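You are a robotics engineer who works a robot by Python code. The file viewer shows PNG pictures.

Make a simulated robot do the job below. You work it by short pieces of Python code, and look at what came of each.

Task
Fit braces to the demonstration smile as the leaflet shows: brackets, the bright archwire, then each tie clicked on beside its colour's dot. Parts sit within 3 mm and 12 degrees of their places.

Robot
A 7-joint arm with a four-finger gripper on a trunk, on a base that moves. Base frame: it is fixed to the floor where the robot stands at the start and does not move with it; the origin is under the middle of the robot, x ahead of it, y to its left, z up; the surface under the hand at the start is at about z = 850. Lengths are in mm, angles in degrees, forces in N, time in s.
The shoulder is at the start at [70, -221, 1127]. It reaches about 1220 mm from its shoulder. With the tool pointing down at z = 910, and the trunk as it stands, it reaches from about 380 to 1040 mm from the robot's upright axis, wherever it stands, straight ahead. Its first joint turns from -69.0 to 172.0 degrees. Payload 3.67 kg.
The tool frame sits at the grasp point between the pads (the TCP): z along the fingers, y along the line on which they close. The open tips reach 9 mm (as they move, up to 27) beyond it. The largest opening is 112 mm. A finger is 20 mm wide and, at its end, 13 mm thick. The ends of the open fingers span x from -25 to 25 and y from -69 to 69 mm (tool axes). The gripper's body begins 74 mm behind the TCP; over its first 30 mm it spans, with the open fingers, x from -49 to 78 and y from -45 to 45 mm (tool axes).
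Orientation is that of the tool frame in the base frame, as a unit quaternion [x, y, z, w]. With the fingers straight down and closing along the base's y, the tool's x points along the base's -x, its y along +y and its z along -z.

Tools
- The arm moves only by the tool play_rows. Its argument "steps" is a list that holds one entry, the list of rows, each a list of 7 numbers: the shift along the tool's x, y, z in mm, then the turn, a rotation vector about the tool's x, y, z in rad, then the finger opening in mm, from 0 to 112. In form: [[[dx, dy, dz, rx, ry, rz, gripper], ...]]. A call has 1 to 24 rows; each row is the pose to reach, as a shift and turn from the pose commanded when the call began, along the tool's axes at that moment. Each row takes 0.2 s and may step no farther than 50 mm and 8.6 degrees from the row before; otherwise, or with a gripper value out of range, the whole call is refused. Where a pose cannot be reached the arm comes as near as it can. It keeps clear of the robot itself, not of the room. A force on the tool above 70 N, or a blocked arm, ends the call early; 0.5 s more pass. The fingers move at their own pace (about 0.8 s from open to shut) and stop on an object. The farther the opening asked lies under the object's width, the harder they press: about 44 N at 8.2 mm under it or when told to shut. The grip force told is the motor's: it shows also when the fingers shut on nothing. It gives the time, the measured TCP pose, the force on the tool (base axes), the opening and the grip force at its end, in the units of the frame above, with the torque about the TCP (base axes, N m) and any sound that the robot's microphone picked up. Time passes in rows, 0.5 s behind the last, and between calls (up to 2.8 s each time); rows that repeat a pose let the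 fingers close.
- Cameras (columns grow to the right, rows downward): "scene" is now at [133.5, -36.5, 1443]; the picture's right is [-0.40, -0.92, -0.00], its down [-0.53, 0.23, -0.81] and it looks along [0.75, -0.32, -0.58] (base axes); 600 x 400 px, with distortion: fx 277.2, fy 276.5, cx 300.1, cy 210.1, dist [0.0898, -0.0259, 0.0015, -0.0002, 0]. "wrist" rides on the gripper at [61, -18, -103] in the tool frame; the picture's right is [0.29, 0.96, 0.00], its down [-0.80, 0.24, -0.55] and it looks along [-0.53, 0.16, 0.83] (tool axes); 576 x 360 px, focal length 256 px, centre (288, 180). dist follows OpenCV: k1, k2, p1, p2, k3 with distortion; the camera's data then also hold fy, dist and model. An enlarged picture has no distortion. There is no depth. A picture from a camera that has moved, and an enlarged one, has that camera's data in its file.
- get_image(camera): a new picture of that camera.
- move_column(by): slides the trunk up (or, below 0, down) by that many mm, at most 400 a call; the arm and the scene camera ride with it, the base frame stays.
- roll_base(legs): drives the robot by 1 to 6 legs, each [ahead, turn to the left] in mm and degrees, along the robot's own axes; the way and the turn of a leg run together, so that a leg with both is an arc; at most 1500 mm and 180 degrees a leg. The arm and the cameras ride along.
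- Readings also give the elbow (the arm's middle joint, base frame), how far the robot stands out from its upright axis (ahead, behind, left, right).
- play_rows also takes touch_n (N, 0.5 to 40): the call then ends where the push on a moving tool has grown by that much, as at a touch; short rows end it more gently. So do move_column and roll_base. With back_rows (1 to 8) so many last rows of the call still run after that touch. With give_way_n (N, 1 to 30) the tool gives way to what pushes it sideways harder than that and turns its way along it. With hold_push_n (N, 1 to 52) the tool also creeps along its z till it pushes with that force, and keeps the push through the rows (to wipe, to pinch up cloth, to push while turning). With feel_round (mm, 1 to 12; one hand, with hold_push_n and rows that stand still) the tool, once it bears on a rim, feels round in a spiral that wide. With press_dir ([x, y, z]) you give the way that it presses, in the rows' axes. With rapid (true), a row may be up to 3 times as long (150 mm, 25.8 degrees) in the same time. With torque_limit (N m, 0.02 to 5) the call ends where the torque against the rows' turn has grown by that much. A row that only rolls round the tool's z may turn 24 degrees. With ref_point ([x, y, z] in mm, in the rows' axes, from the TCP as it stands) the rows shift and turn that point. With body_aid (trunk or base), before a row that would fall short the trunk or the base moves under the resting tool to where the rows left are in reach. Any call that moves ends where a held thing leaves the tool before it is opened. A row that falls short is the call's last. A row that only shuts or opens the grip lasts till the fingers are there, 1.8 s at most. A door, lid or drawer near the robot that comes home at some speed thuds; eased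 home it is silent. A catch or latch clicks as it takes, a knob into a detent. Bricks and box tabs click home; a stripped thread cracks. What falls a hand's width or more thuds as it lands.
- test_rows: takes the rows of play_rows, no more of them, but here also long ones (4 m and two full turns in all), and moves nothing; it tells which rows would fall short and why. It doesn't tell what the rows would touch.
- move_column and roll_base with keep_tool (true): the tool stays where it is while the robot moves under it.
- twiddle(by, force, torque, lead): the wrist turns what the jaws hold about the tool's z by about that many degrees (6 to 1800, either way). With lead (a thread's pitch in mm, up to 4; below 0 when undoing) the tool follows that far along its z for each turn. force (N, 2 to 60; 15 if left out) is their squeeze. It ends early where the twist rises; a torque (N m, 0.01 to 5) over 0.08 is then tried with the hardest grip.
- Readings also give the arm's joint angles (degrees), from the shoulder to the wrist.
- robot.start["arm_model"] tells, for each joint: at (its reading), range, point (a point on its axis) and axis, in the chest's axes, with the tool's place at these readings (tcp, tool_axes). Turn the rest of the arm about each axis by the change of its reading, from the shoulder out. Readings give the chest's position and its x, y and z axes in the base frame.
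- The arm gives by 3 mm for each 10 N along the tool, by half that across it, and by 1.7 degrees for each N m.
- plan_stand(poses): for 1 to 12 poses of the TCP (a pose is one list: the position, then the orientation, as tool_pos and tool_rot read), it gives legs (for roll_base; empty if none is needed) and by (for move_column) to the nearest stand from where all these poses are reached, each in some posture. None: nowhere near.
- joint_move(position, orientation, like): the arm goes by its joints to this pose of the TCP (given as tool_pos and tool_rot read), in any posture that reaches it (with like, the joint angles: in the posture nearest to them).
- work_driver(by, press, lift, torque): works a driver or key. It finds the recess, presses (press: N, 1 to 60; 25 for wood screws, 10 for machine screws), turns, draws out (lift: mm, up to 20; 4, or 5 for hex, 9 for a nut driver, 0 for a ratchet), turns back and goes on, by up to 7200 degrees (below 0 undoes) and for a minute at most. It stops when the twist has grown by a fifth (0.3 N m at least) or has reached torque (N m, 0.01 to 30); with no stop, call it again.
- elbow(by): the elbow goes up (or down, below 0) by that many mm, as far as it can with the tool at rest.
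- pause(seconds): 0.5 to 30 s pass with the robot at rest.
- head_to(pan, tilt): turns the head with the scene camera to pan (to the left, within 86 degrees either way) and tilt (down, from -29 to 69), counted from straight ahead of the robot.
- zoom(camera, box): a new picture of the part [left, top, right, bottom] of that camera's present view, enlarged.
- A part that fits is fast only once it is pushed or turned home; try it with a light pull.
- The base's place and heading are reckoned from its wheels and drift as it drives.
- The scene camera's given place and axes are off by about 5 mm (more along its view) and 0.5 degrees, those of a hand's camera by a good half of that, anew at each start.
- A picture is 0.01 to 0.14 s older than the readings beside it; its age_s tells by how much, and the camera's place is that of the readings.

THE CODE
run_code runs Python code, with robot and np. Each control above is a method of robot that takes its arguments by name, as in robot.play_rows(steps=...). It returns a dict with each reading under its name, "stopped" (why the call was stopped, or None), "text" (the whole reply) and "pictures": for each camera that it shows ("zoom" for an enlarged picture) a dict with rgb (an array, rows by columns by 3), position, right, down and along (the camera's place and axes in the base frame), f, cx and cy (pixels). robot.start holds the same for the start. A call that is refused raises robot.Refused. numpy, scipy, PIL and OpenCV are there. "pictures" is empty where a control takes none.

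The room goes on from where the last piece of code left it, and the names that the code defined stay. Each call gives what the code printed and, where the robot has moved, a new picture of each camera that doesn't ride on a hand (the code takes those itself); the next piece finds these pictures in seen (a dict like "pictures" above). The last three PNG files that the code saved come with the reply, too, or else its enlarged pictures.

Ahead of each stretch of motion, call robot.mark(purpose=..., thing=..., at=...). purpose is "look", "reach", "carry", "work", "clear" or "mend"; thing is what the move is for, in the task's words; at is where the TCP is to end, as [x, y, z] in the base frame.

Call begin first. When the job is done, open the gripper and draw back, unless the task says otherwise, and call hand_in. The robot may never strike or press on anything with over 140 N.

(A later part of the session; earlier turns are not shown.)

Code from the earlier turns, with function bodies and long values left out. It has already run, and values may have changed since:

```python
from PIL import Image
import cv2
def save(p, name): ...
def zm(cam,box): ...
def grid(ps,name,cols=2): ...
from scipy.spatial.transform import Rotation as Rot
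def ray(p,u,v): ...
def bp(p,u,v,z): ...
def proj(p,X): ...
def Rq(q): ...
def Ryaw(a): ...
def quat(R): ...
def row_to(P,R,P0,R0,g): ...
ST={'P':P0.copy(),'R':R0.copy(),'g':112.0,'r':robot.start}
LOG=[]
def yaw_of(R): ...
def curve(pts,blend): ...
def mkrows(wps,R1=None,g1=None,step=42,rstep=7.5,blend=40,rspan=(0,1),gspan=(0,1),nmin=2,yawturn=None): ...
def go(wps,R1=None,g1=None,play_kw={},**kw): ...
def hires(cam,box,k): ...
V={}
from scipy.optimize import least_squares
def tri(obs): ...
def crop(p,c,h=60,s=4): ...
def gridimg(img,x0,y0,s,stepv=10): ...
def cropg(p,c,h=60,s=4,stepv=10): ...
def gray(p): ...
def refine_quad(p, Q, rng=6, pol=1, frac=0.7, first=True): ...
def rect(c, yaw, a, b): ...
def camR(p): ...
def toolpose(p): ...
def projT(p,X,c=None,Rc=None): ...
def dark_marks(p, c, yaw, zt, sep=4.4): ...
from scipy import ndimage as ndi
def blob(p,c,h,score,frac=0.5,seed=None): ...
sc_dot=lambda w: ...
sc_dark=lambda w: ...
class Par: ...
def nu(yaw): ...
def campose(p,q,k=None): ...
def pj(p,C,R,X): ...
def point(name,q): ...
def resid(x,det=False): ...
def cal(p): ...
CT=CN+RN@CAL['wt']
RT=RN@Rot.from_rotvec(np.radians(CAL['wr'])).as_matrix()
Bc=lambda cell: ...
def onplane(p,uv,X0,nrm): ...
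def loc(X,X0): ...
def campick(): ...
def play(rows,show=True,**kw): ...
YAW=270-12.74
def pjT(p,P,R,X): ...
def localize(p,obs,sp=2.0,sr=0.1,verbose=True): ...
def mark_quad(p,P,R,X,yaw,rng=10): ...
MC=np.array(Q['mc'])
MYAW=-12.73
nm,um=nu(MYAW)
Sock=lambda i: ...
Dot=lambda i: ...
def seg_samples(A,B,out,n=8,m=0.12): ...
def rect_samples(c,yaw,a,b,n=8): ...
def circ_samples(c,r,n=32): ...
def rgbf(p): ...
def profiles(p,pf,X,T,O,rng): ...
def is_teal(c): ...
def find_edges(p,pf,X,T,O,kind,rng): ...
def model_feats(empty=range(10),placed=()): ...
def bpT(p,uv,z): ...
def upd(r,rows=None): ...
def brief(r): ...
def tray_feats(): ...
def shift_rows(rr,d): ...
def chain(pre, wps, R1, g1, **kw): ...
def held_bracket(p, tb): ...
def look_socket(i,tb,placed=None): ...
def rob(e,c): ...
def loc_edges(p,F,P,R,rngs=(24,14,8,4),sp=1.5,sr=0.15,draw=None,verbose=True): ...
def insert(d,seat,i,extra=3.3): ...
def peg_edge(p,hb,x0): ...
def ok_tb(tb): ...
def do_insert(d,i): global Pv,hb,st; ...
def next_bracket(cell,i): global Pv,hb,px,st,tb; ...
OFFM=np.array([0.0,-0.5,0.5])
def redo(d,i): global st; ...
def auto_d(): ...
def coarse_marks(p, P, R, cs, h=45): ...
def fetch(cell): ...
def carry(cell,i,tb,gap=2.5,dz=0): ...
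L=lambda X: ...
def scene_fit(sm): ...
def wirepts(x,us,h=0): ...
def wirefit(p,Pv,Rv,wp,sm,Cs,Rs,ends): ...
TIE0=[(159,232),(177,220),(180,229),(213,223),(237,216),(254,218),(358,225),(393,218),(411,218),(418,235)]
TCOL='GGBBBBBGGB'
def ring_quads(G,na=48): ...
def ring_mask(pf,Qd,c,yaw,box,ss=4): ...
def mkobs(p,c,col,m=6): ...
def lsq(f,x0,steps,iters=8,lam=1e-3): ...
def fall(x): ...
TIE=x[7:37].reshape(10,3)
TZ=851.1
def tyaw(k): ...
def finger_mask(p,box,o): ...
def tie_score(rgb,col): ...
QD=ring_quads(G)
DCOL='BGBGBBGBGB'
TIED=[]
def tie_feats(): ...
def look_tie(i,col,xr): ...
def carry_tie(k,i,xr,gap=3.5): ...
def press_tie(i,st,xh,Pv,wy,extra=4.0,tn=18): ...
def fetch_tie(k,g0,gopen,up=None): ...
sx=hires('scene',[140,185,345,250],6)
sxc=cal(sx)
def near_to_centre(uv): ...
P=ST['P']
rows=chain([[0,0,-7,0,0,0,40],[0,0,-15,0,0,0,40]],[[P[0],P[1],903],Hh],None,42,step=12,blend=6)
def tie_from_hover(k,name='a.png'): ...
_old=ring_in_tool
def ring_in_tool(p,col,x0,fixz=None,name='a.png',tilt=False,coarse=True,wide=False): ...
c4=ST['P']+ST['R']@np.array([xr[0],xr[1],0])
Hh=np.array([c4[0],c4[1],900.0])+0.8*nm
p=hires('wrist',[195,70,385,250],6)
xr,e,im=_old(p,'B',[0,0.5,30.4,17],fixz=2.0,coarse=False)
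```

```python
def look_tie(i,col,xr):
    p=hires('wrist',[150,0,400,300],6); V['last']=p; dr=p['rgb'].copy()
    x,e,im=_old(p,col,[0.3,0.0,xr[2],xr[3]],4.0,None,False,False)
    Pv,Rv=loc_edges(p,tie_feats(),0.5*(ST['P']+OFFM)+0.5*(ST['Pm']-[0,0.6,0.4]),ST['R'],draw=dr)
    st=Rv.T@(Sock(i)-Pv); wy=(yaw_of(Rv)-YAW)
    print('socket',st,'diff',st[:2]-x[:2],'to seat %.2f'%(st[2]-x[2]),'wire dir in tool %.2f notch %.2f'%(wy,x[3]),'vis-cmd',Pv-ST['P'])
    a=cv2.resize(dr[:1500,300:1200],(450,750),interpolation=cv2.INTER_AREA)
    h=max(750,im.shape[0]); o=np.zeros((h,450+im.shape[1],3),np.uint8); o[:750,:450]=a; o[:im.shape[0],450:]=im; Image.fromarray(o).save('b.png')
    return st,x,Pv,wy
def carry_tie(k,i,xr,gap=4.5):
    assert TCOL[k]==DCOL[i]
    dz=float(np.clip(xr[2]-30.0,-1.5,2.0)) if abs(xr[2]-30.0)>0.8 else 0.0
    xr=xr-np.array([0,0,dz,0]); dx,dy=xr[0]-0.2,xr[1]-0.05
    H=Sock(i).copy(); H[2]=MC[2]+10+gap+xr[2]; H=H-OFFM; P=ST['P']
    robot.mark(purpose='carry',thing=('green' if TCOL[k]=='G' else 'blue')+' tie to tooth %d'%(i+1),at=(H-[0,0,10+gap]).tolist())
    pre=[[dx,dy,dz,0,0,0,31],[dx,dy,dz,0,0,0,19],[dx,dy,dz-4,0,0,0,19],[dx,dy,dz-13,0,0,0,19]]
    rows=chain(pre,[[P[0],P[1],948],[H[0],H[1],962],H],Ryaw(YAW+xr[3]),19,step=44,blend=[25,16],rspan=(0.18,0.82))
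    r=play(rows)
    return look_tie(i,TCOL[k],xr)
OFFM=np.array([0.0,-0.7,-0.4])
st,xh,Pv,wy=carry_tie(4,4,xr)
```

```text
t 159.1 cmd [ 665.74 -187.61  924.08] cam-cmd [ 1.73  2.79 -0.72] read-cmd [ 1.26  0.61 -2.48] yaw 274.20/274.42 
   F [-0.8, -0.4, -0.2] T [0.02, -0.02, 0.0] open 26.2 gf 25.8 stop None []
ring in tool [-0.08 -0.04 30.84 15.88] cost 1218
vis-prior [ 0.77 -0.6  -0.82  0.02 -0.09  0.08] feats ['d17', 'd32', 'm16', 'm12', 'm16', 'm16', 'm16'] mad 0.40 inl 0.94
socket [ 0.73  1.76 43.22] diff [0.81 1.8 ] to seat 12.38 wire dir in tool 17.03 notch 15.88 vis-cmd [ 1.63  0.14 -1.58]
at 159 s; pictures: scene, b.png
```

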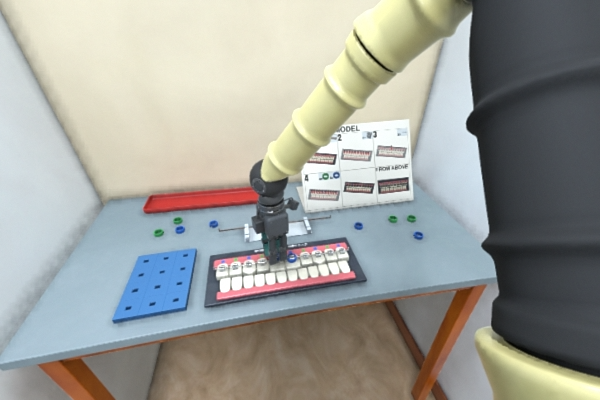

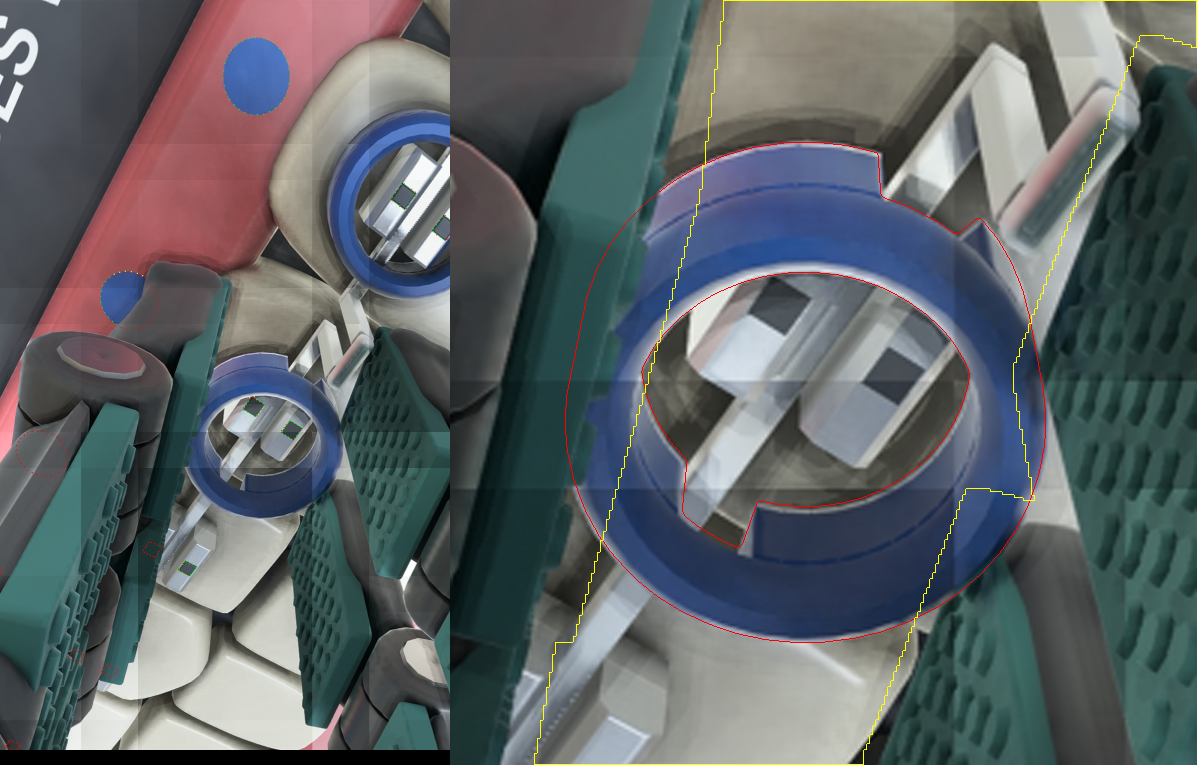

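```python
def press_tie(i,st,xh,Pv,wy,extra=4.0,tn=18):
    xh=xh+np.array([0.3,-0.08,-0.7,0])
    err=Pv-ST['P']; ch=ST['R'].T@(0.2*(OFFM-err)); d=st[:2]-xh[:2]-ch[:2]; seat=st[2]-xh[2]
    dy=wy-xh[3]; rz=float(np.radians(dy)) if abs(dy)>1.5 else 0.0
    print('d',d,'turn %.1f'%np.degrees(rz))
    robot.mark(purpose='work',thing='click the tie onto its bracket',at=(ST['P']-[0,0,seat]).tolist())
    z0=max(0,seat-12.5)
    zs=[z0]+list(np.linspace(z0,seat,4)[1:])+[seat+extra*0.55,seat+extra]
    r=play([[float(d[0]),float(d[1]),float(z),0,0,rz,19] for z in zs],touch_n=tn)
    p=hires('wrist',[150,0,400,300],6); V['last']=p
    x,e,im=_old(p,DCOL[i],list(xh),10.0,'c.png',False,False)
    Pv2,Rv2=loc_edges(p,tie_feats(),np.array([ST['P'][0]+err[0],ST['P'][1]+err[1],ST['Pm'][2]-0.6]),ST['R'])
    s2=Rv2.T@(Sock(i)-Pv2); print('after: socket',s2,'ring bottom over tooth %.2f'%(s2[2]-xh[2]),'vis-cmd',Pv2-ST['P'])
    good='snap' in str(r.get('heard')) or 'click' in str(r.get('heard'))
    good=good and 'pop' not in str(r.get('heard'))
    if good: TIED.append(i)
    return good
print(press_tie(4,st,xh,Pv,wy))
```

```text
d [0.36 1.55] turn 0.0
t 160.5 cmd [ 664.22 -188.09  907.  ] cam-cmd [1.08 0.41 3.56] read-cmd [ 0.38 -0.21  2.4 ] yaw 274.20/274.17 
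   F [-0.9, -0.4, 12.6] T [0.07, 0.08, 0.0] open 26.2 gf 26.5 stop None []
ring in tool [ 0.13 -0.03 30.45 15.1 ] cost 3565
vis-prior [-1.03 -0.85 -0.47 -0.01 -0.12  0.05] feats ['d5', 'd16', 'd32', 'm16', 'm12', 'm16', 'm16', 'm16', 'm8'] mad 0.41 inl 0.92
after: socket [-0.43 -0.88 30.22] ring bottom over tooth 0.08 vis-cmd [ 0.61 -0.71  2.49]
False
at 161 s; pictures: scene, c.png
```

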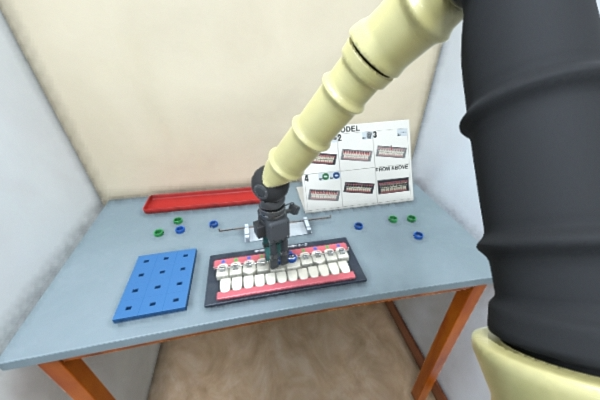

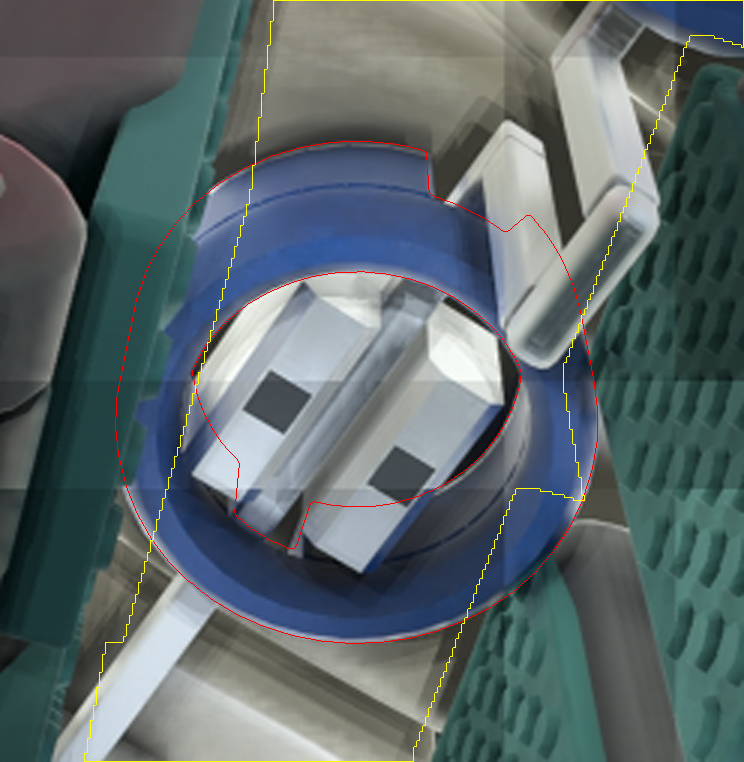

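```python
robot.mark(purpose='work',thing='click the tie onto its bracket',at=[664.8,-188.8,909.5])
r=robot.play_rows(steps=[[[0,0,0,0,0,0,17.0]]*3],hold_push_n=24,feel_round=1.5)
print(r['text'])
ST['r']=r; ST['g']=17; w=campick(); ST['Pm'],ST['Rm']=toolpose(w); print(ST['Pm'],yaw_of(ST['Rm']))
p=hires('wrist',[150,0,460,300],6); V['last']=p
Pv2,Rv2=loc_edges(p,tie_feats(),np.array([664.8,-188.8,909.5]),ST['R']); print(Rv2.T@(Sock(4)-Pv2),Pv2)
im=Image.fromarray(p['rgb']); im.resize((im.size[0]*2//3,im.size[1]*2//3),Image.LANCZOS).save('b.png')
```

```text
clock: 163.3
tool_pos: [665.0, -186.7, 909.1]
tool_rot: [0.733, -0.681, 0.003, 0.0]
contact_force: [0.6, 0.5, 0.8]
ft_torque: [0.05, 0.18, -0.02]
opening: 26.2
grip_force: 42.7
joint angles: [141.7, 17.2, 17.1, 115.7, -42.5, -37.0, -54.5]
elbow: [406.1, -364.1, 1495.9]
joints allow a turn about the tool's z of: [170.0, -140.0]
the tool went since the first touch: [0.8, 0.3, 0.2]
trunk travel left (down, up): [-575.0, 265.0]
robot x, y, heading: [2.3, -3.8, 0.2]
stands out: [735.0, 280.0, 300.0, 447.0]
chest position: [-1.6, -0.5, 1126.7]
chest axes: [[1.0, 0.0003, 0.0001], [-0.0003, 1.0, 0.0003], [-0.0001, -0.0003, 1.0]]
head pan, tilt: [-23.3, 35.5]
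heard: pop, snap
stopped in row 1: it sank and bears again, or is held from two sides; the commanded pose is now the measured one
[ 665.57 -187.3   910.83] 274.2390219426612
vis-prior [ 0.93  0.29  0.29 -0.13 -0.09  0.03] feats ['d15', 'd32', 'm16', 'm12', 'm16', 'm16', 'm16', 'm10'] mad 0.45 inl 0.93
[-0.27  0.02 30.52] [ 665.73 -188.51  909.79]
at 163 s; pictures: scene, b.png
```

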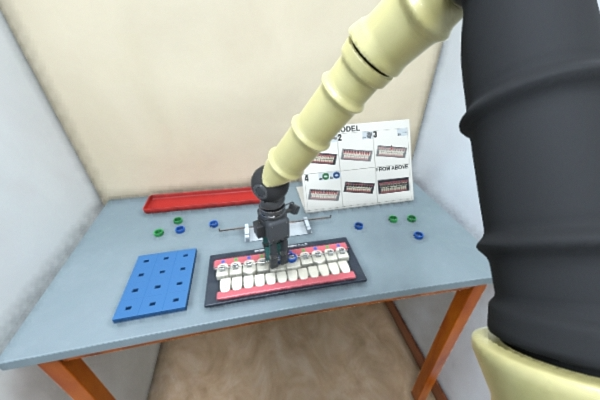

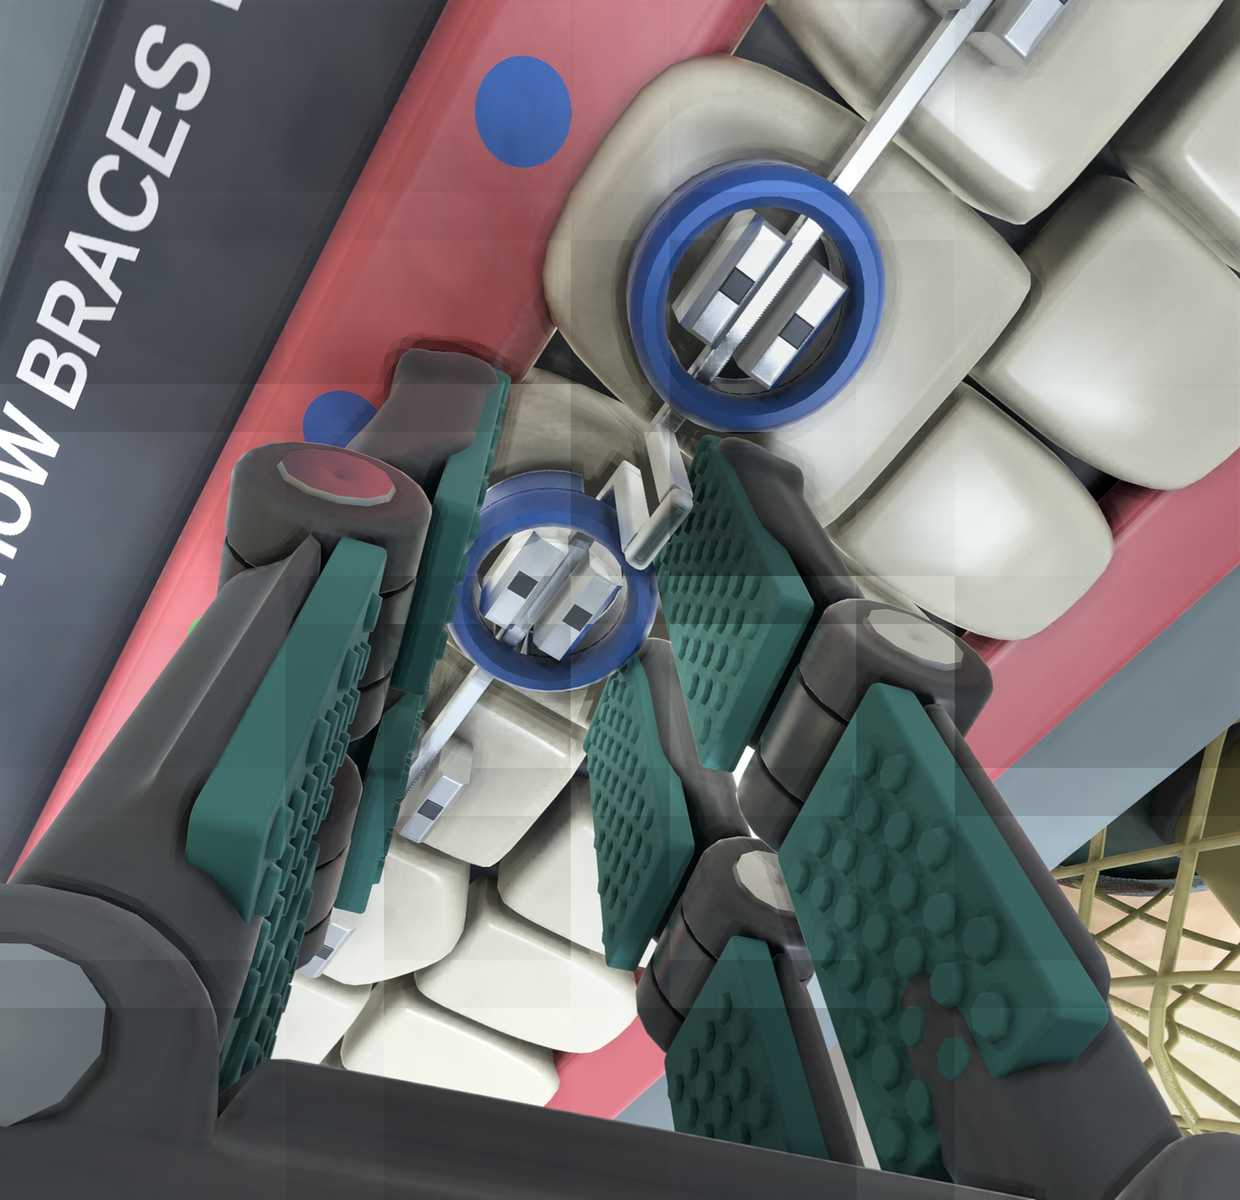

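```python
ST['P']=Pv2-np.array([0.5,-0.7,-0.8]); ST['R']=Ryaw(274.24)
Pb=Pv2.copy(); pb=p
robot.mark(purpose='work',thing='light pull on the tie',at=(Pv2+[0,0,0.5]).tolist())
r=play([[0,0,-0.25*k,0,0,0,17] for k in range(1,9)],touch_n=2.0)
print(r['stopped'])
p=hires('wrist',[150,0,460,300],6); V['last']=p
Pv2,Rv2=loc_edges(p,tie_feats(),Pb,ST['R']); print(Rv2.T@(Sock(4)-Pv2),Pv2-Pb)
grid([cropg(pb,(825,870),200,2,20),cropg(p,(825,870),200,2,20)],'b.png',2)
```

```text
t 164.9 cmd [ 665.23 -187.81  910.59] cam-cmd [0.3  1.84 0.46] read-cmd [-0.13  1.01 -1.49] yaw 274.24/274.10 
   F [0.3, 0.7, -0.4] T [0.03, 0.13, -0.02] open 26.2 gf 42.6 stop stopped in row 6: the force on the tool changed by as much as was aske []
stopped in row 6: the force on the tool changed by as much as was asked; the commanded pose now lies on the row's line, as far along as the tool got
vis-prior [ 0.04 -0.07 -0.01  0.02 -0.03 -0.08] feats ['d15', 'd32', 'm16', 'm12', 'm16', 'm16', 'm16', 'm10'] mad 0.50 inl 0.93
[-0.26  0.03 30.52] [ 0.04 -0.07 -0.01]
at 165 s; pictures: scene, b.png
```

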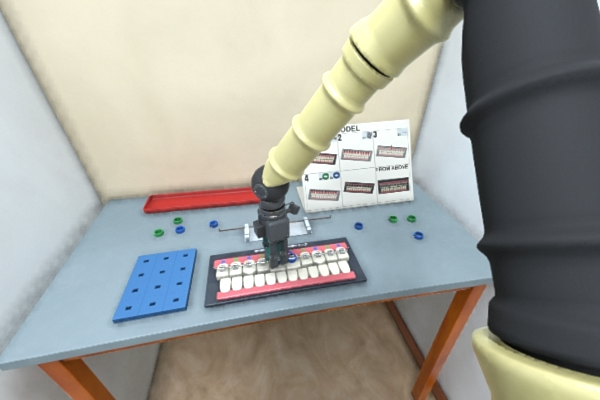

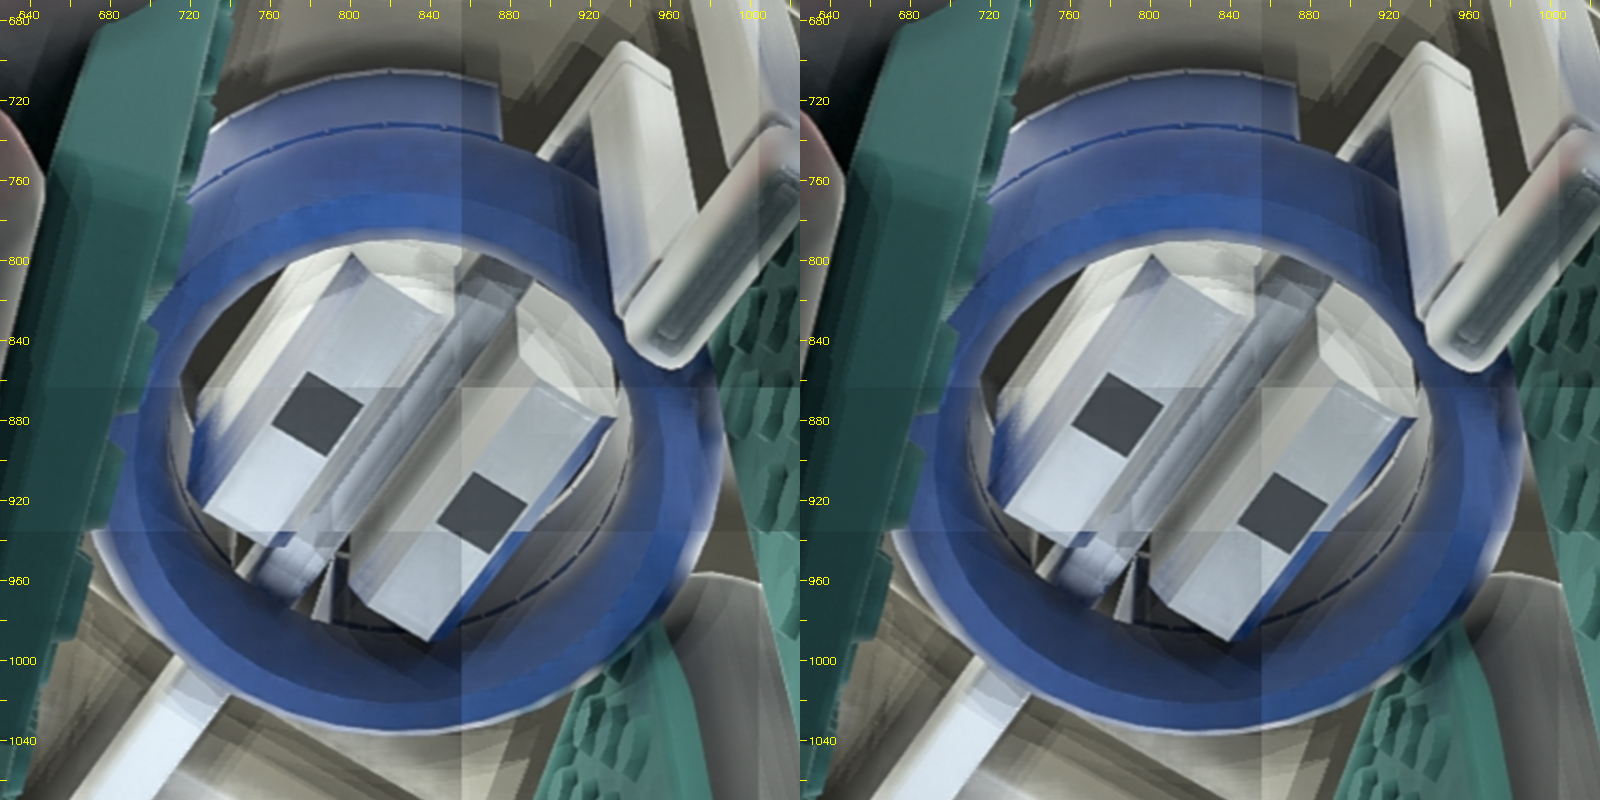

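```python
sm=hires('scene',[200,225,370,290],6); Cs,Rs=scene_fit(sm); smc=dict(sm); smc.update(position=Cs,right=Rs[:,0],down=Rs[:,1],along=Rs[:,2])
def wire_ends(sm,Cs,Rs,ref=V['sM3']):
    out=[]
    for c in ((84,256),(888,144)):
        x,y=c; T=ref['rgb'][y-14:y+14,x-9:x+9].astype(np.float32); I=sm['rgb'][y-22:y+22,x-17:x+17].astype(np.float32)
        T=cv2.resize(T,None,fx=8,fy=8,interpolation=cv2.INTER_CUBIC); I=cv2.resize(I,None,fx=8,fy=8,interpolation=cv2.INTER_CUBIC)
        m=cv2.matchTemplate(I,T,cv2.TM_CCOEFF_NORMED); k=np.unravel_index(m.argmax(),m.shape); out.append((k[1]/8-8,k[0]/8-8,m.max()))
    return np.array(out)
print(wire_ends(sm,Cs,Rs))
print(pj(sm,Cs,Rs,[Sock(0),Sock(9)]))
C3,R3=scene_fit(V['sM3']); print(pj(sm,C3,R3,[Sock(0),Sock(9)]))
grid([cropg(sm,(110,250),45,6),cropg(sm,(865,150),45,6),cropg(sm,(545,190),45,6)],'c.png',3)
# tie on tooth 6 from the wrist picture
h=dict(p); pf=lambda X:pjT(p,Pv2,Rv2,X)
U=pf(Sock(5)+np.array([[a,b,z] for a in (-17,17) for b in (-17,17) for z in (0,12)])); box=[int(U[:,0].min()),max(0,int(U[:,1].min())),int(U[:,0].max()),int(U[:,1].max())]
im=p['rgb'][box[1]:box[3],box[0]:box[2]].copy(); im=cv2.resize(im,None,fx=2,fy=2,interpolation=cv2.INTER_CUBIC)
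for z,r_,col in ((9,14.1,(255,0,0)),(12,12.2,(255,255,0)),(9,10.4,(0,255,0))):
    for q in pf(circ_samples(Sock(5)+[0,0,z],r_,90)[0]): cv2.circle(im,tuple(np.round((q-box[:2])*2).astype(int)),1,col,-1)
Image.fromarray(im).save('a.png')
for i in (3,4,5):
    F=[('mark',rect_samples(Sock(i)+s*4.33*nm+[0,0,10],MYAW,3,2.95,5)) for s in (1,-1)]; E=[]
    for k,(X,T,O) in F: E+=find_edges(p,pf,X,T,O,k,6)
    X,N,U=[np.array(a) for a in zip(*E)]
    s=least_squares(lambda y:((pf(X+y[0]*nm+y[1]*um)-U)*N).sum(1),[0,0],loss='cauchy'); print('bracket',i,'off n,u',s.x,len(E))
```

```text
scene fit 8 [ 0.43  0.09  0.19 -0.   -0.01 -0.01] mad 0.04
[[-0.12 -0.38  0.99]
 [ 0.75 -0.5   0.99]]
[[135.18 266.19]
 [848.99 164.97]]
scene fit 9 [ 0.49 -0.07  0.08  0.   -0.02  0.  ] mad 0.03
[[135.17 266.74]
 [848.34 165.52]]
bracket 3 off n,u [-0.03  0.04] 20
bracket 4 off n,u [-0.02 -0.03] 40
bracket 5 off n,u [0.02 0.04] 35
at 165 s; pictures: c.png, a.png
```

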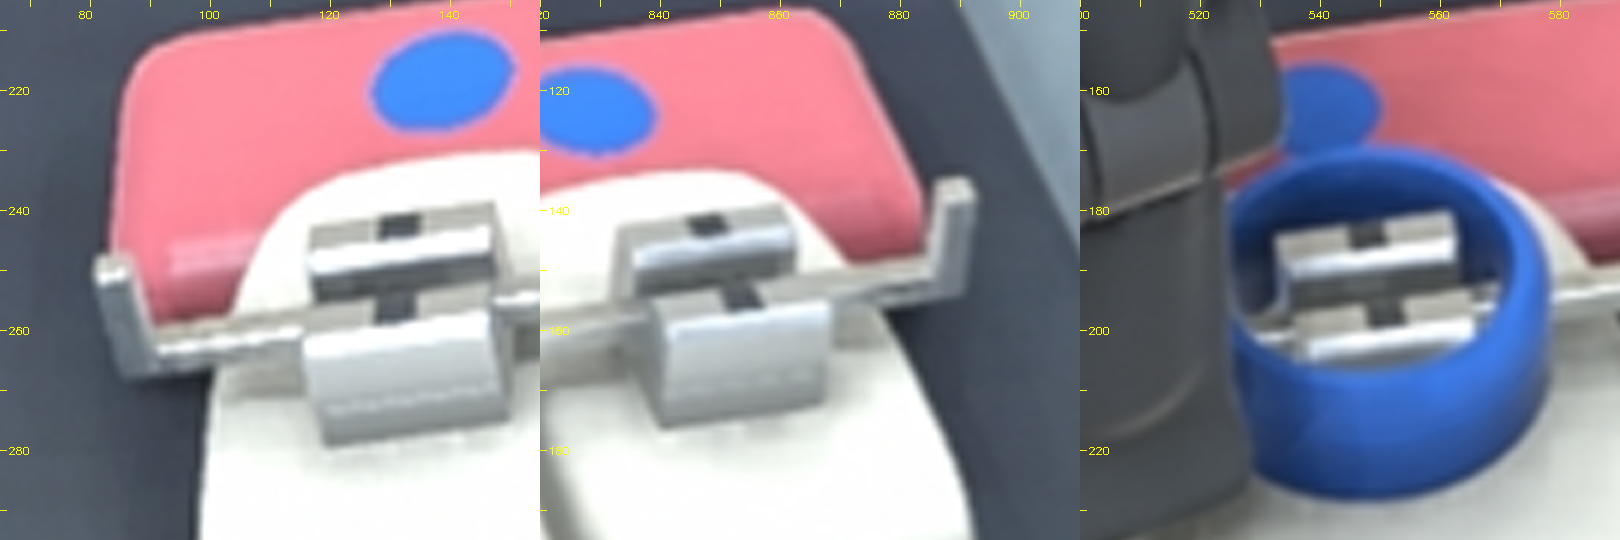

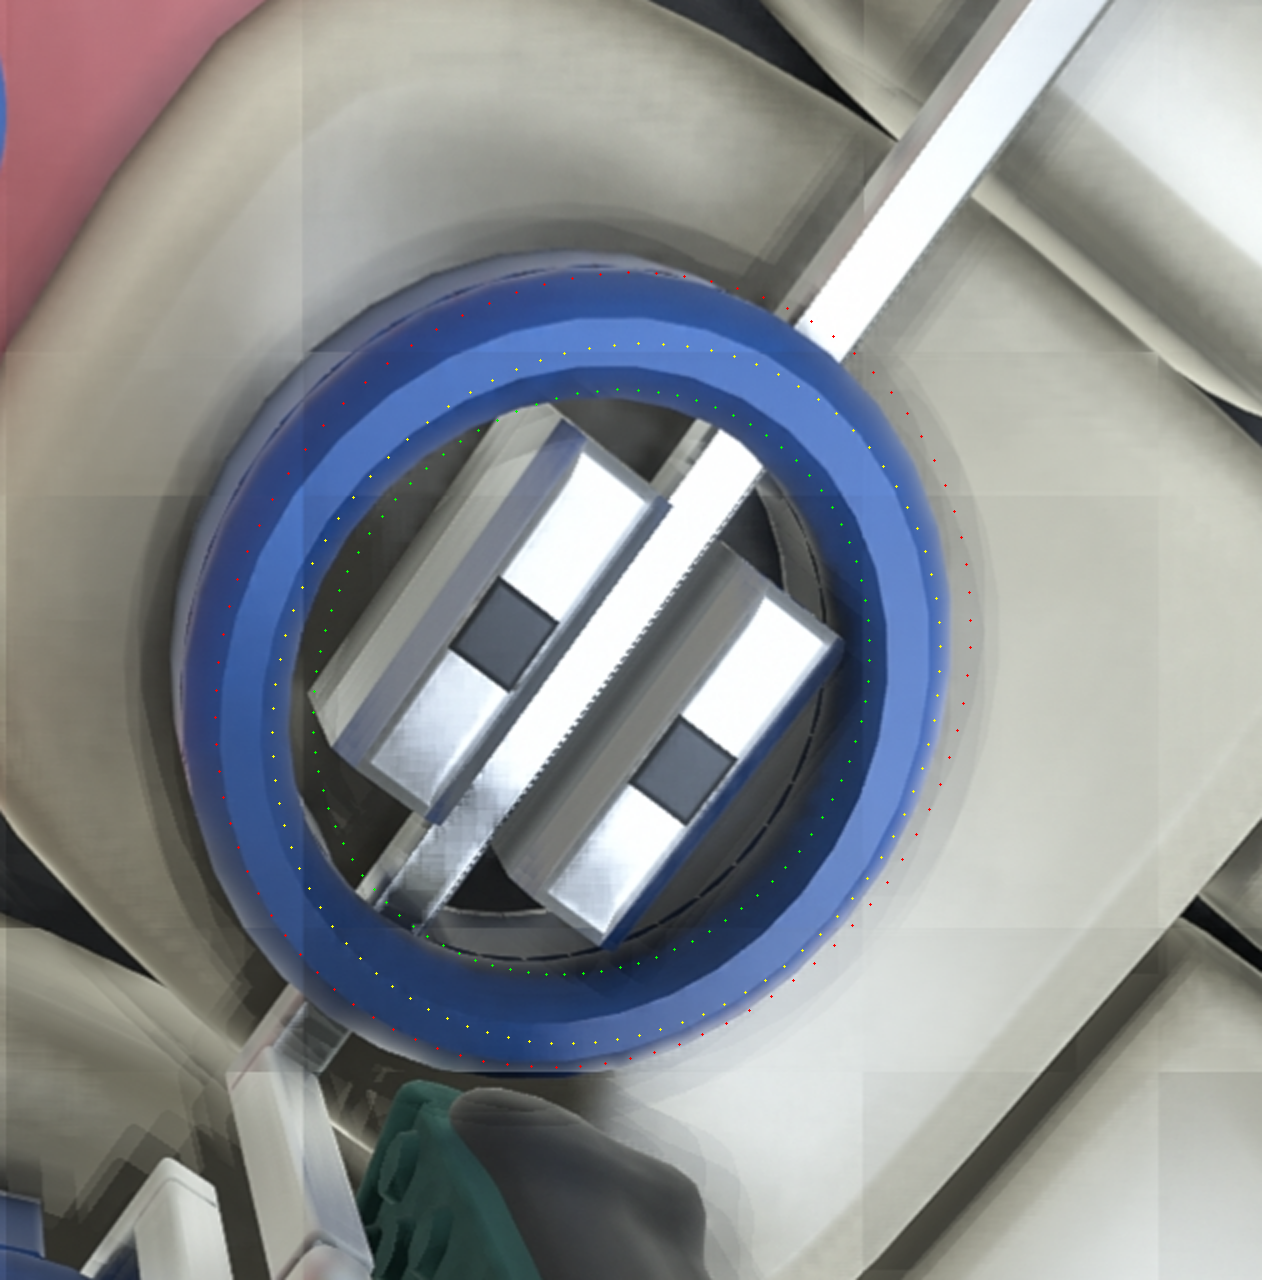

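```python
TIED=[4]
V['snap4']=p
xs,e,im=_old(p,'B',[0,0,30.5,16],10.0,None,False,False)
T=Sock(5).copy(); T[2]=909.8; T=T-np.array([0.4,-0.7,-0.8]); P=ST['P']
robot.mark(purpose='mend',thing='blue tie on the sixth tooth, not yet clicked',at=T.tolist())
rows=chain([[0,0,0.3,0,0,0,17],[0,0,0.3,0,0,0,33],[0,0,-4,0,0,0,33]],[[P[0],P[1],930],[T[0],T[1],930],T],Ryaw(YAW),34,step=14,blend=8,rspan=(0.25,0.72))
r=play(rows)
p=hires('wrist',[150,0,400,300],6); V['last']=p
x,e,im=_old(p,'B',[0,-0.8,30.5,2],10.0,'c.png',False,False)
Pv2,Rv2=loc_edges(p,tie_feats(),T+np.array([0.4,-0.7,-0.8]),ST['R']); st=Rv2.T@(Sock(5)-Pv2); print(st,Pv2-ST['P'])
```

```text
ring in tool [ 0.04 -0.05 30.81 14.85] cost 3291
t 167.8 cmd [ 655.64 -230.53  910.6 ] cam-cmd [ 1.04  0.45 -0.52] read-cmd [-0.64  0.13 -0.9 ] yaw 257.26/257.20 
   F [0.9, -0.5, 0.4] T [0.01, -0.01, -0.02] open 32.7 gf 0.0 stop None []
ring in tool [ 0.04 -1.21 31.33  1.08] cost 3168
vis-prior [-0.42  0.33  0.9  -0.3  -0.35 -0.02] feats ['d4', 'd32', 'm16', 'm16', 'm16', 'm16', 'm16', 'm14', 'm16', 'm16'] mad 0.55 inl 0.94
[ 0.11 -0.26 31.43] [-0.02 -0.37  0.1 ]
at 168 s; pictures: scene, c.png
```

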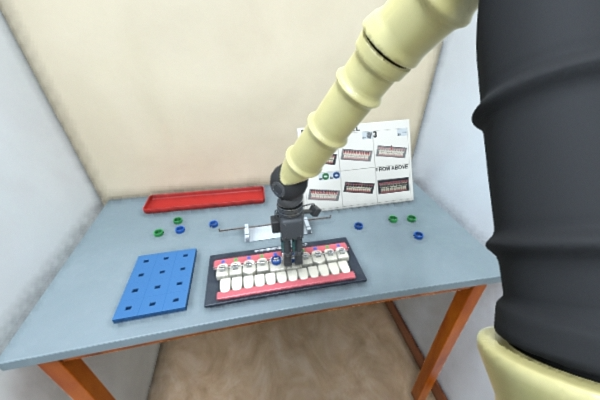

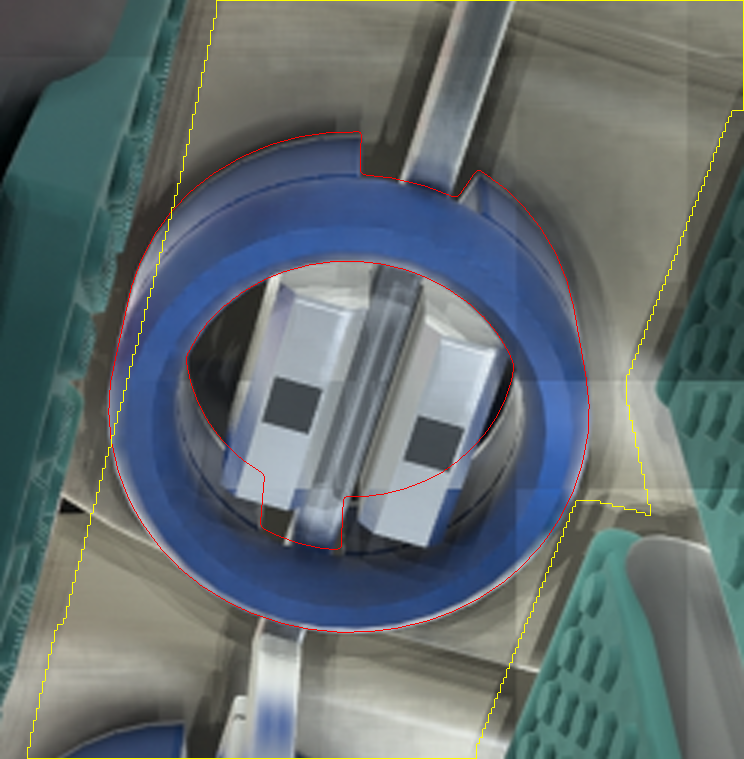

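```python
robot.mark(purpose='work',thing='click the tie onto its bracket',at=[655.8,-230.8,909.8])
a,b=0.25,-0.25
r=play([[a,b,0.6,0,0,0,29],[a,b,0.6,0,0,0,17]]+[[a,b,z,0,0,0,17] for z in (2.5,5,7.5,9,9)])
p=hires('wrist',[150,0,400,300],6); V['last']=p
Pv2,Rv2=loc_edges(p,tie_feats(),np.array([655.9,-231.2,909.8]),ST['R']); st=Rv2.T@(Sock(5)-Pv2); print(st,Pv2-ST['P'],np.degrees(Rv2[:2,2]))
x,e,im=_old(p,'B',[0,0,st[2],1],10.0,'c.png',False,False)
```

```text
t 169.5 cmd [ 655.83 -230.83  901.6 ] cam-cmd [0.22 0.87 8.25] read-cmd [0.17 0.53 7.  ] yaw 257.26/257.22 
   F [-4.1, 0.3, 22.7] T [0.0, 0.1, -0.04] open 25.8 gf 43.1 stop None []
vis-prior [ 0.52 -0.16 -0.08 -0.31 -0.33 -0.01] feats ['d32', 'm16', 'm16', 'm16', 'm16', 'm16', 'm13', 'm16', 'm16'] mad 0.47 inl 0.93
[-0.16  0.6  30.44] [ 0.59 -0.53  8.12] [ 0.33 -0.31]
ring in tool [ 0.35 -0.18 30.7  -0.43] cost 2774
at 170 s; pictures: scene, c.png
```

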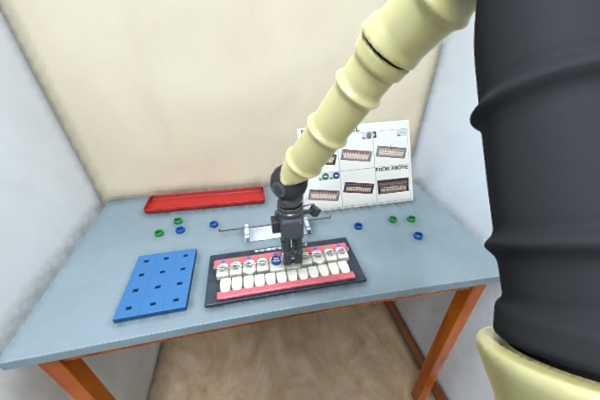

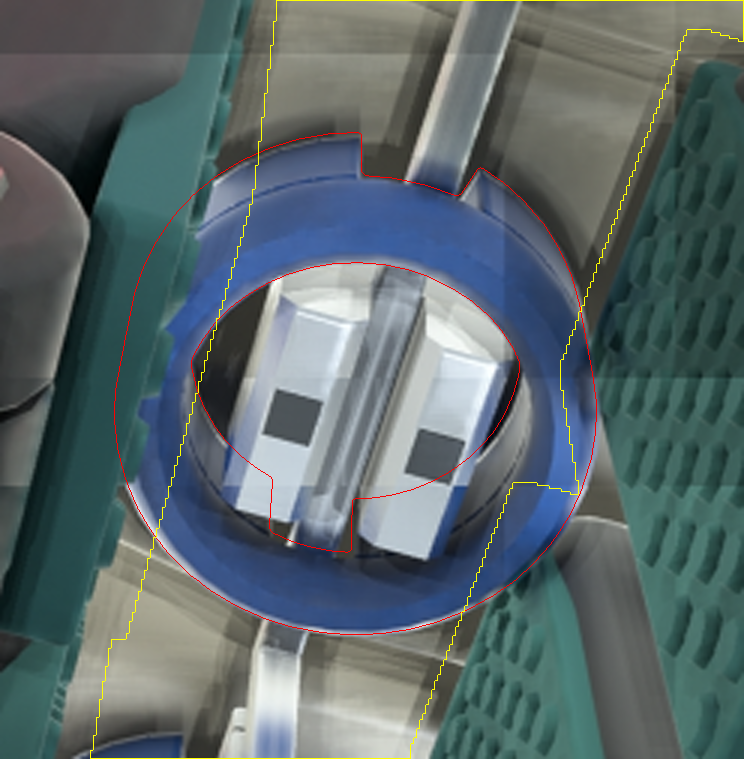

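```python
def feel(i,w=1.5,push=24,g=17.0):
    r=robot.play_rows(steps=[[[0,0,0,0,0,0,g]]*3],hold_push_n=push,feel_round=w)
    ST['r']=r; ST['g']=g; wp=campick(); ST['Pm'],ST['Rm']=toolpose(wp)
    print('t',r['clock'],'F',r['contact_force'],'T',r['ft_torque'],'heard',r.get('heard'),'went',r.get('the tool went since the first touch'),r['stopped'])
    p=hires('wrist',[150,0,400,300],6); V['last']=p
    Pp=0.5*(ST['Pm']-[0.3,0.9,0.6])+0.5*np.array([*Sock(i)[:2],ST['Pm'][2]-0.6])
    Pv2,Rv2=loc_edges(p,tie_feats(),Pp,ST['R']); st=Rv2.T@(Sock(i)-Pv2); print('socket',st,Pv2,np.degrees(Rv2[:2,2]))
    if r['stopped'] and 'measured one' in r['stopped']: ST['P']=Pv2-OFFM
    else: print(r['text'])
    d={k:v for k,v in r.items() if k!='pictures'}; LOG.append(d)
    x,e,im=_old(p,DCOL[i],[0,0,st[2],yaw_of(Rv2)-YAW],10.0,'c.png',False,False)
    return r,st,x
OFFM=np.array([0.4,-0.6,-0.6])
r,st,x=feel(5)
```

```text
t 171.7 F [-3.7, 0.9, 2.7] T [-0.01, 0.04, -0.01] heard pop, snap went [-0.4, 0.1, 0.3] stopped in row 3: it sank and bears again, or is held from two sides; the commanded pose is now the measured one
vis-prior [ 0.01 -0.14  1.11 -0.31 -0.33  0.05] feats ['d32', 'm16', 'm16', 'm16', 'm16', 'm16', 'm12', 'm16', 'm16'] mad 0.47 inl 0.90
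socket [-0.2   0.25 30.89] [ 656.07 -231.31  910.16] [ 0.33 -0.31]
ring in tool [ 0.2  -0.04 31.09 -0.59] cost 2723
at 172 s; pictures: scene, c.png
```

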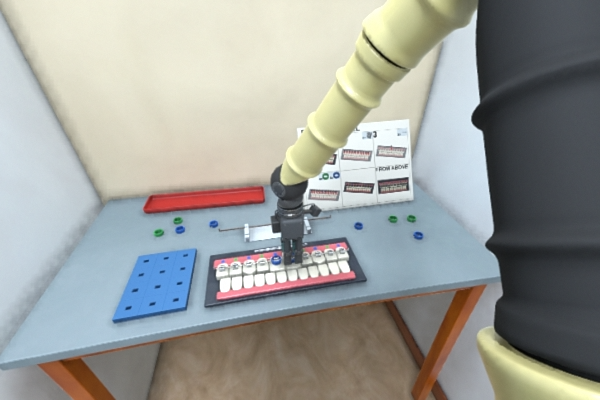

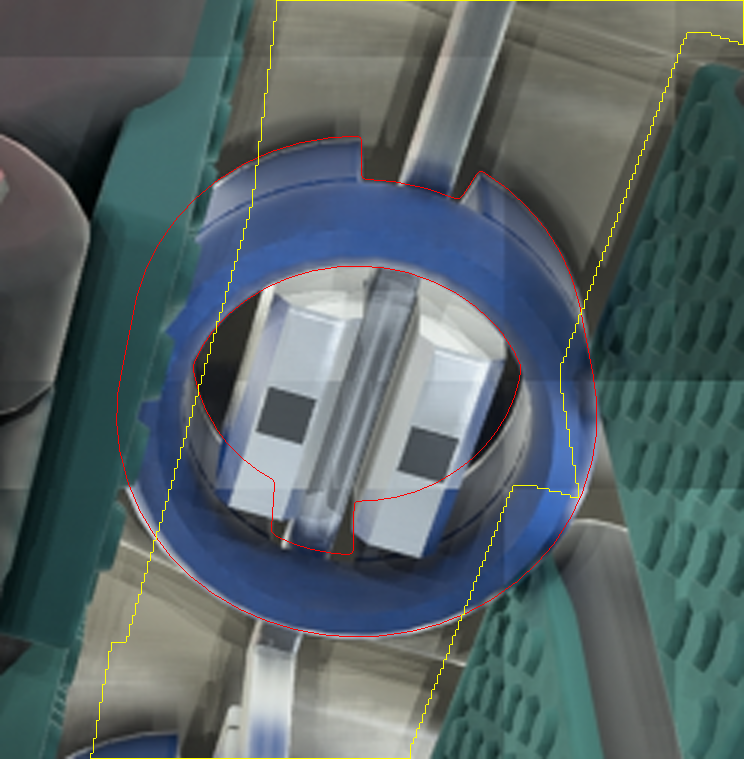

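```python
def bracket_offs(p,idx,P,R):
    # localise without the brackets in idx, then measure them
    Pv,Rv=loc_edges(p,model_feats([],[k for k in range(10) if k not in idx]),P,R,sr=0.4); pf=lambda X:pjT(p,Pv,Rv,X)
    for i in idx:
        F=[('mark',rect_samples(Sock(i)+s*4.33*nm+[0,0,10],MYAW,3,2.95,5)) for s in (1,-1)]; E=[]
        for k,(X,T,O) in F: E+=find_edges(p,pf,X,T,O,k,6)
        if len(E)<10: continue
        X,N,U=[np.array(a) for a in zip(*E)]
        s=least_squares(lambda y:((pf(X+y[0]*nm+y[1]*um)-U)*N).sum(1),[0,0],loss='cauchy'); print('bracket',i,'off n,u',s.x,len(E))
    return Pv,Rv
Pb,Rb=bracket_offs(V['last'],[5],np.array([656.07,-231.31,910.16]),ST['Rm']); print(np.degrees(Rb[:2,2]),yaw_of(Rb),np.degrees(ST['Rm'][:2,2]),yaw_of(ST['Rm']))
ST['R']=Rot.from_matrix([Rb,ST['Rm']]).mean().as_matrix()
robot.mark(purpose='work',thing='light pull on the tie',at=(Pb+[0,0,0.5]).tolist())
r=play([[0,0,-0.3*k,0,0,0,17] for k in range(1,9)],touch_n=2.0)
p=hires('wrist',[150,0,400,300],6); V['last']=p
Pa,Ra=bracket_offs(p,[5],Pb,ST['R']); print(Pa-Pb,Ra.T@(Sock(5)-Pa))
grid([cropg(p,(825,870),200,2,20)],'b.png',1)
```

```text
vis-prior [-0.27  0.06 -0.24  0.06 -0.25  0.04] feats ['d32', 'm16', 'm16', 'm16', 'm13', 'm16', 'm16'] mad 0.38 inl 0.99
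bracket 5 off n,u [ 0.09 -0.03] 40
[ 1.   -0.32] 257.26046721422745 [ 0.74 -0.38] 257.2233420652751
t 172.7 cmd [ 655.67 -230.71  910.76] cam-cmd [-0.24  0.65 -1.  ] read-cmd [-0.17  0.51 -1.86] yaw 257.24/257.22 
   F [-2.2, 0.9, -0.4] T [-0.03, -0.07, 0.02] open 25.8 gf 43.4 stop stopped in row 2: the force on the tool changed by as much as was aske []
vis-prior [-0.18  0.02 -0.01  0.07 -0.27  0.02] feats ['d32', 'm16', 'm16', 'm16', 'm14', 'm16', 'm16'] mad 0.38 inl 1.00
bracket 5 off n,u [ 0.09 -0.04] 40
[-0.18  0.02 -0.01] [-0.1   0.22 30.64]
at 173 s; pictures: scene, b.png
```

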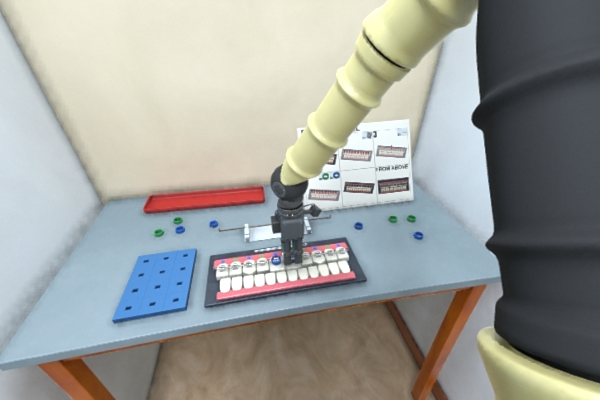

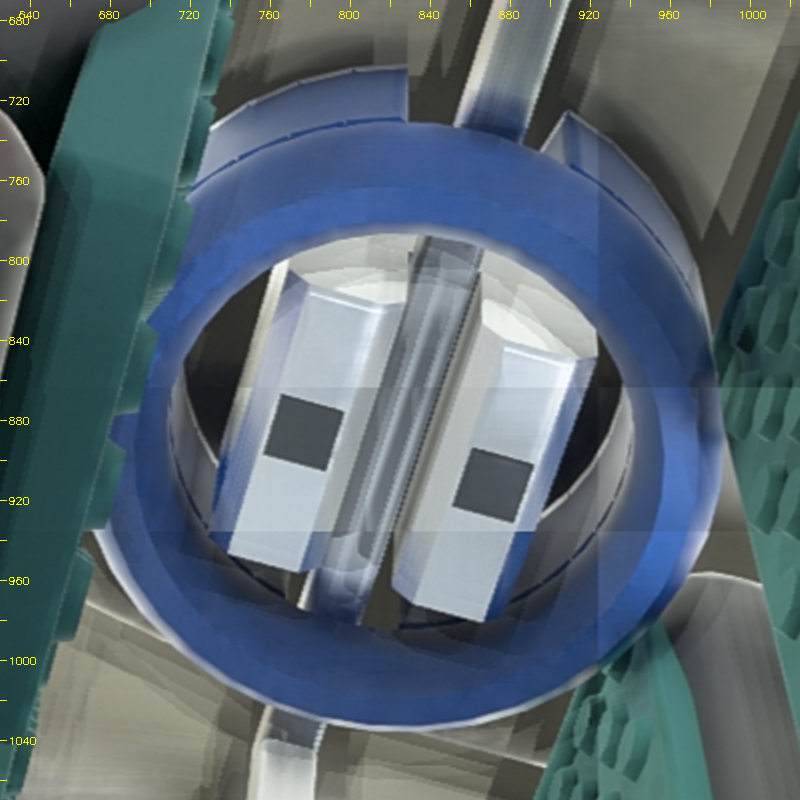

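```python
TIED.append(5)
def refit_tie_scene(k):
    uv=TIE0[k]; sx=cal(hires('scene',[uv[0]-22,uv[1]-15,uv[0]+22,uv[1]+15],6)); ob=mkobs(sx,[*TIE[k,:2],TZ],TCOL[k],8)
    f=lambda x:(ring_mask(ob['pf'],QD,[x[0],x[1],TZ],x[2],ob['box'])-ob['img']).ravel()
    x,e=lsq(f,TIE[k],[0.3,0.3,2],6); print('scene check tie',k,x-TIE[k],'cost %.0f'%e); return x
def fetch_tie(k,g0=17,gopen=33):
    T=np.array([*TIE[k,:2],903.0]); P=ST['P']
    up=max(0,(ST['r']['contact_force'][2]-3.0)/2.7)
    robot.mark(purpose='reach',thing=('green' if TCOL[k]=='G' else 'blue')+' tie',at=[T[0],T[1],881.5])
    pre=([[0,0,-up,0,0,0,g0]] if up>0.3 else [])+[[0,0,-up,0,0,0,gopen],[0,0,-up-5,0,0,0,gopen],[0,0,-up-15,0,0,0,gopen]]
    rows=chain(pre,[[P[0],P[1],962],[T[0],T[1],940],T],Ryaw(tyaw(k)),40,step=44,blend=[18,18],rspan=(0.12,0.9),gspan=(0.1,0.6))
    r=play(rows)
    p=hires('wrist',[175,40,405,260],6); V['last']=p
    z0=0.5*(ST['P'][2]+ST['Pm'][2])-0.4-TZ; U=pj(p,CT,RT,[[0,0,z0-6]])[0]
    sc=tie_score(p['rgb'],TCOL[k])>0.5; lab,n=ndi.label(ndi.binary_closing(sc,iterations=3)); best=None
    for j in range(1,n+1):
        M=lab==j
        if M.sum()<8000: continue
        yy,xx=np.nonzero(M); c=np.array([(xx.min()+xx.max())/2,(yy.min()+yy.max())/2]); d=np.linalg.norm(c-U)
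        if best is None or d<best[0]: best=(d,c)
    t=bpT(p,best[1],z0-5.5)
    x,e,im=_old(p,TCOL[k],[t[0],t[1],z0,0],3.0,'a.png',False,True)
    return x,e,r
refit_tie_scene(3)
xr,e,r=fetch_tie(3)
sm=hires('scene',[200,225,370,290],6); grid([cropg(sm,(500,200),100,5,20)],'c.png',1)
```

```text
scene check tie 3 [-0.36 -0.03 -0.7 ] cost 62
t 176.5 cmd [941.95 -57.38 903.  ] cam-cmd [ 2.19  1.75 -1.36] read-cmd [ 1.25  0.08 -2.1 ] yaw 315.93/315.92 
   F [0.0, 0.6, -0.3] T [-0.01, -0.01, 0.0] open 40.8 gf 0.1 stop None []
ring in tool [-0.12  0.63 50.88 -0.6 ] cost 1016
at 177 s; pictures: scene, a.png, c.png
```

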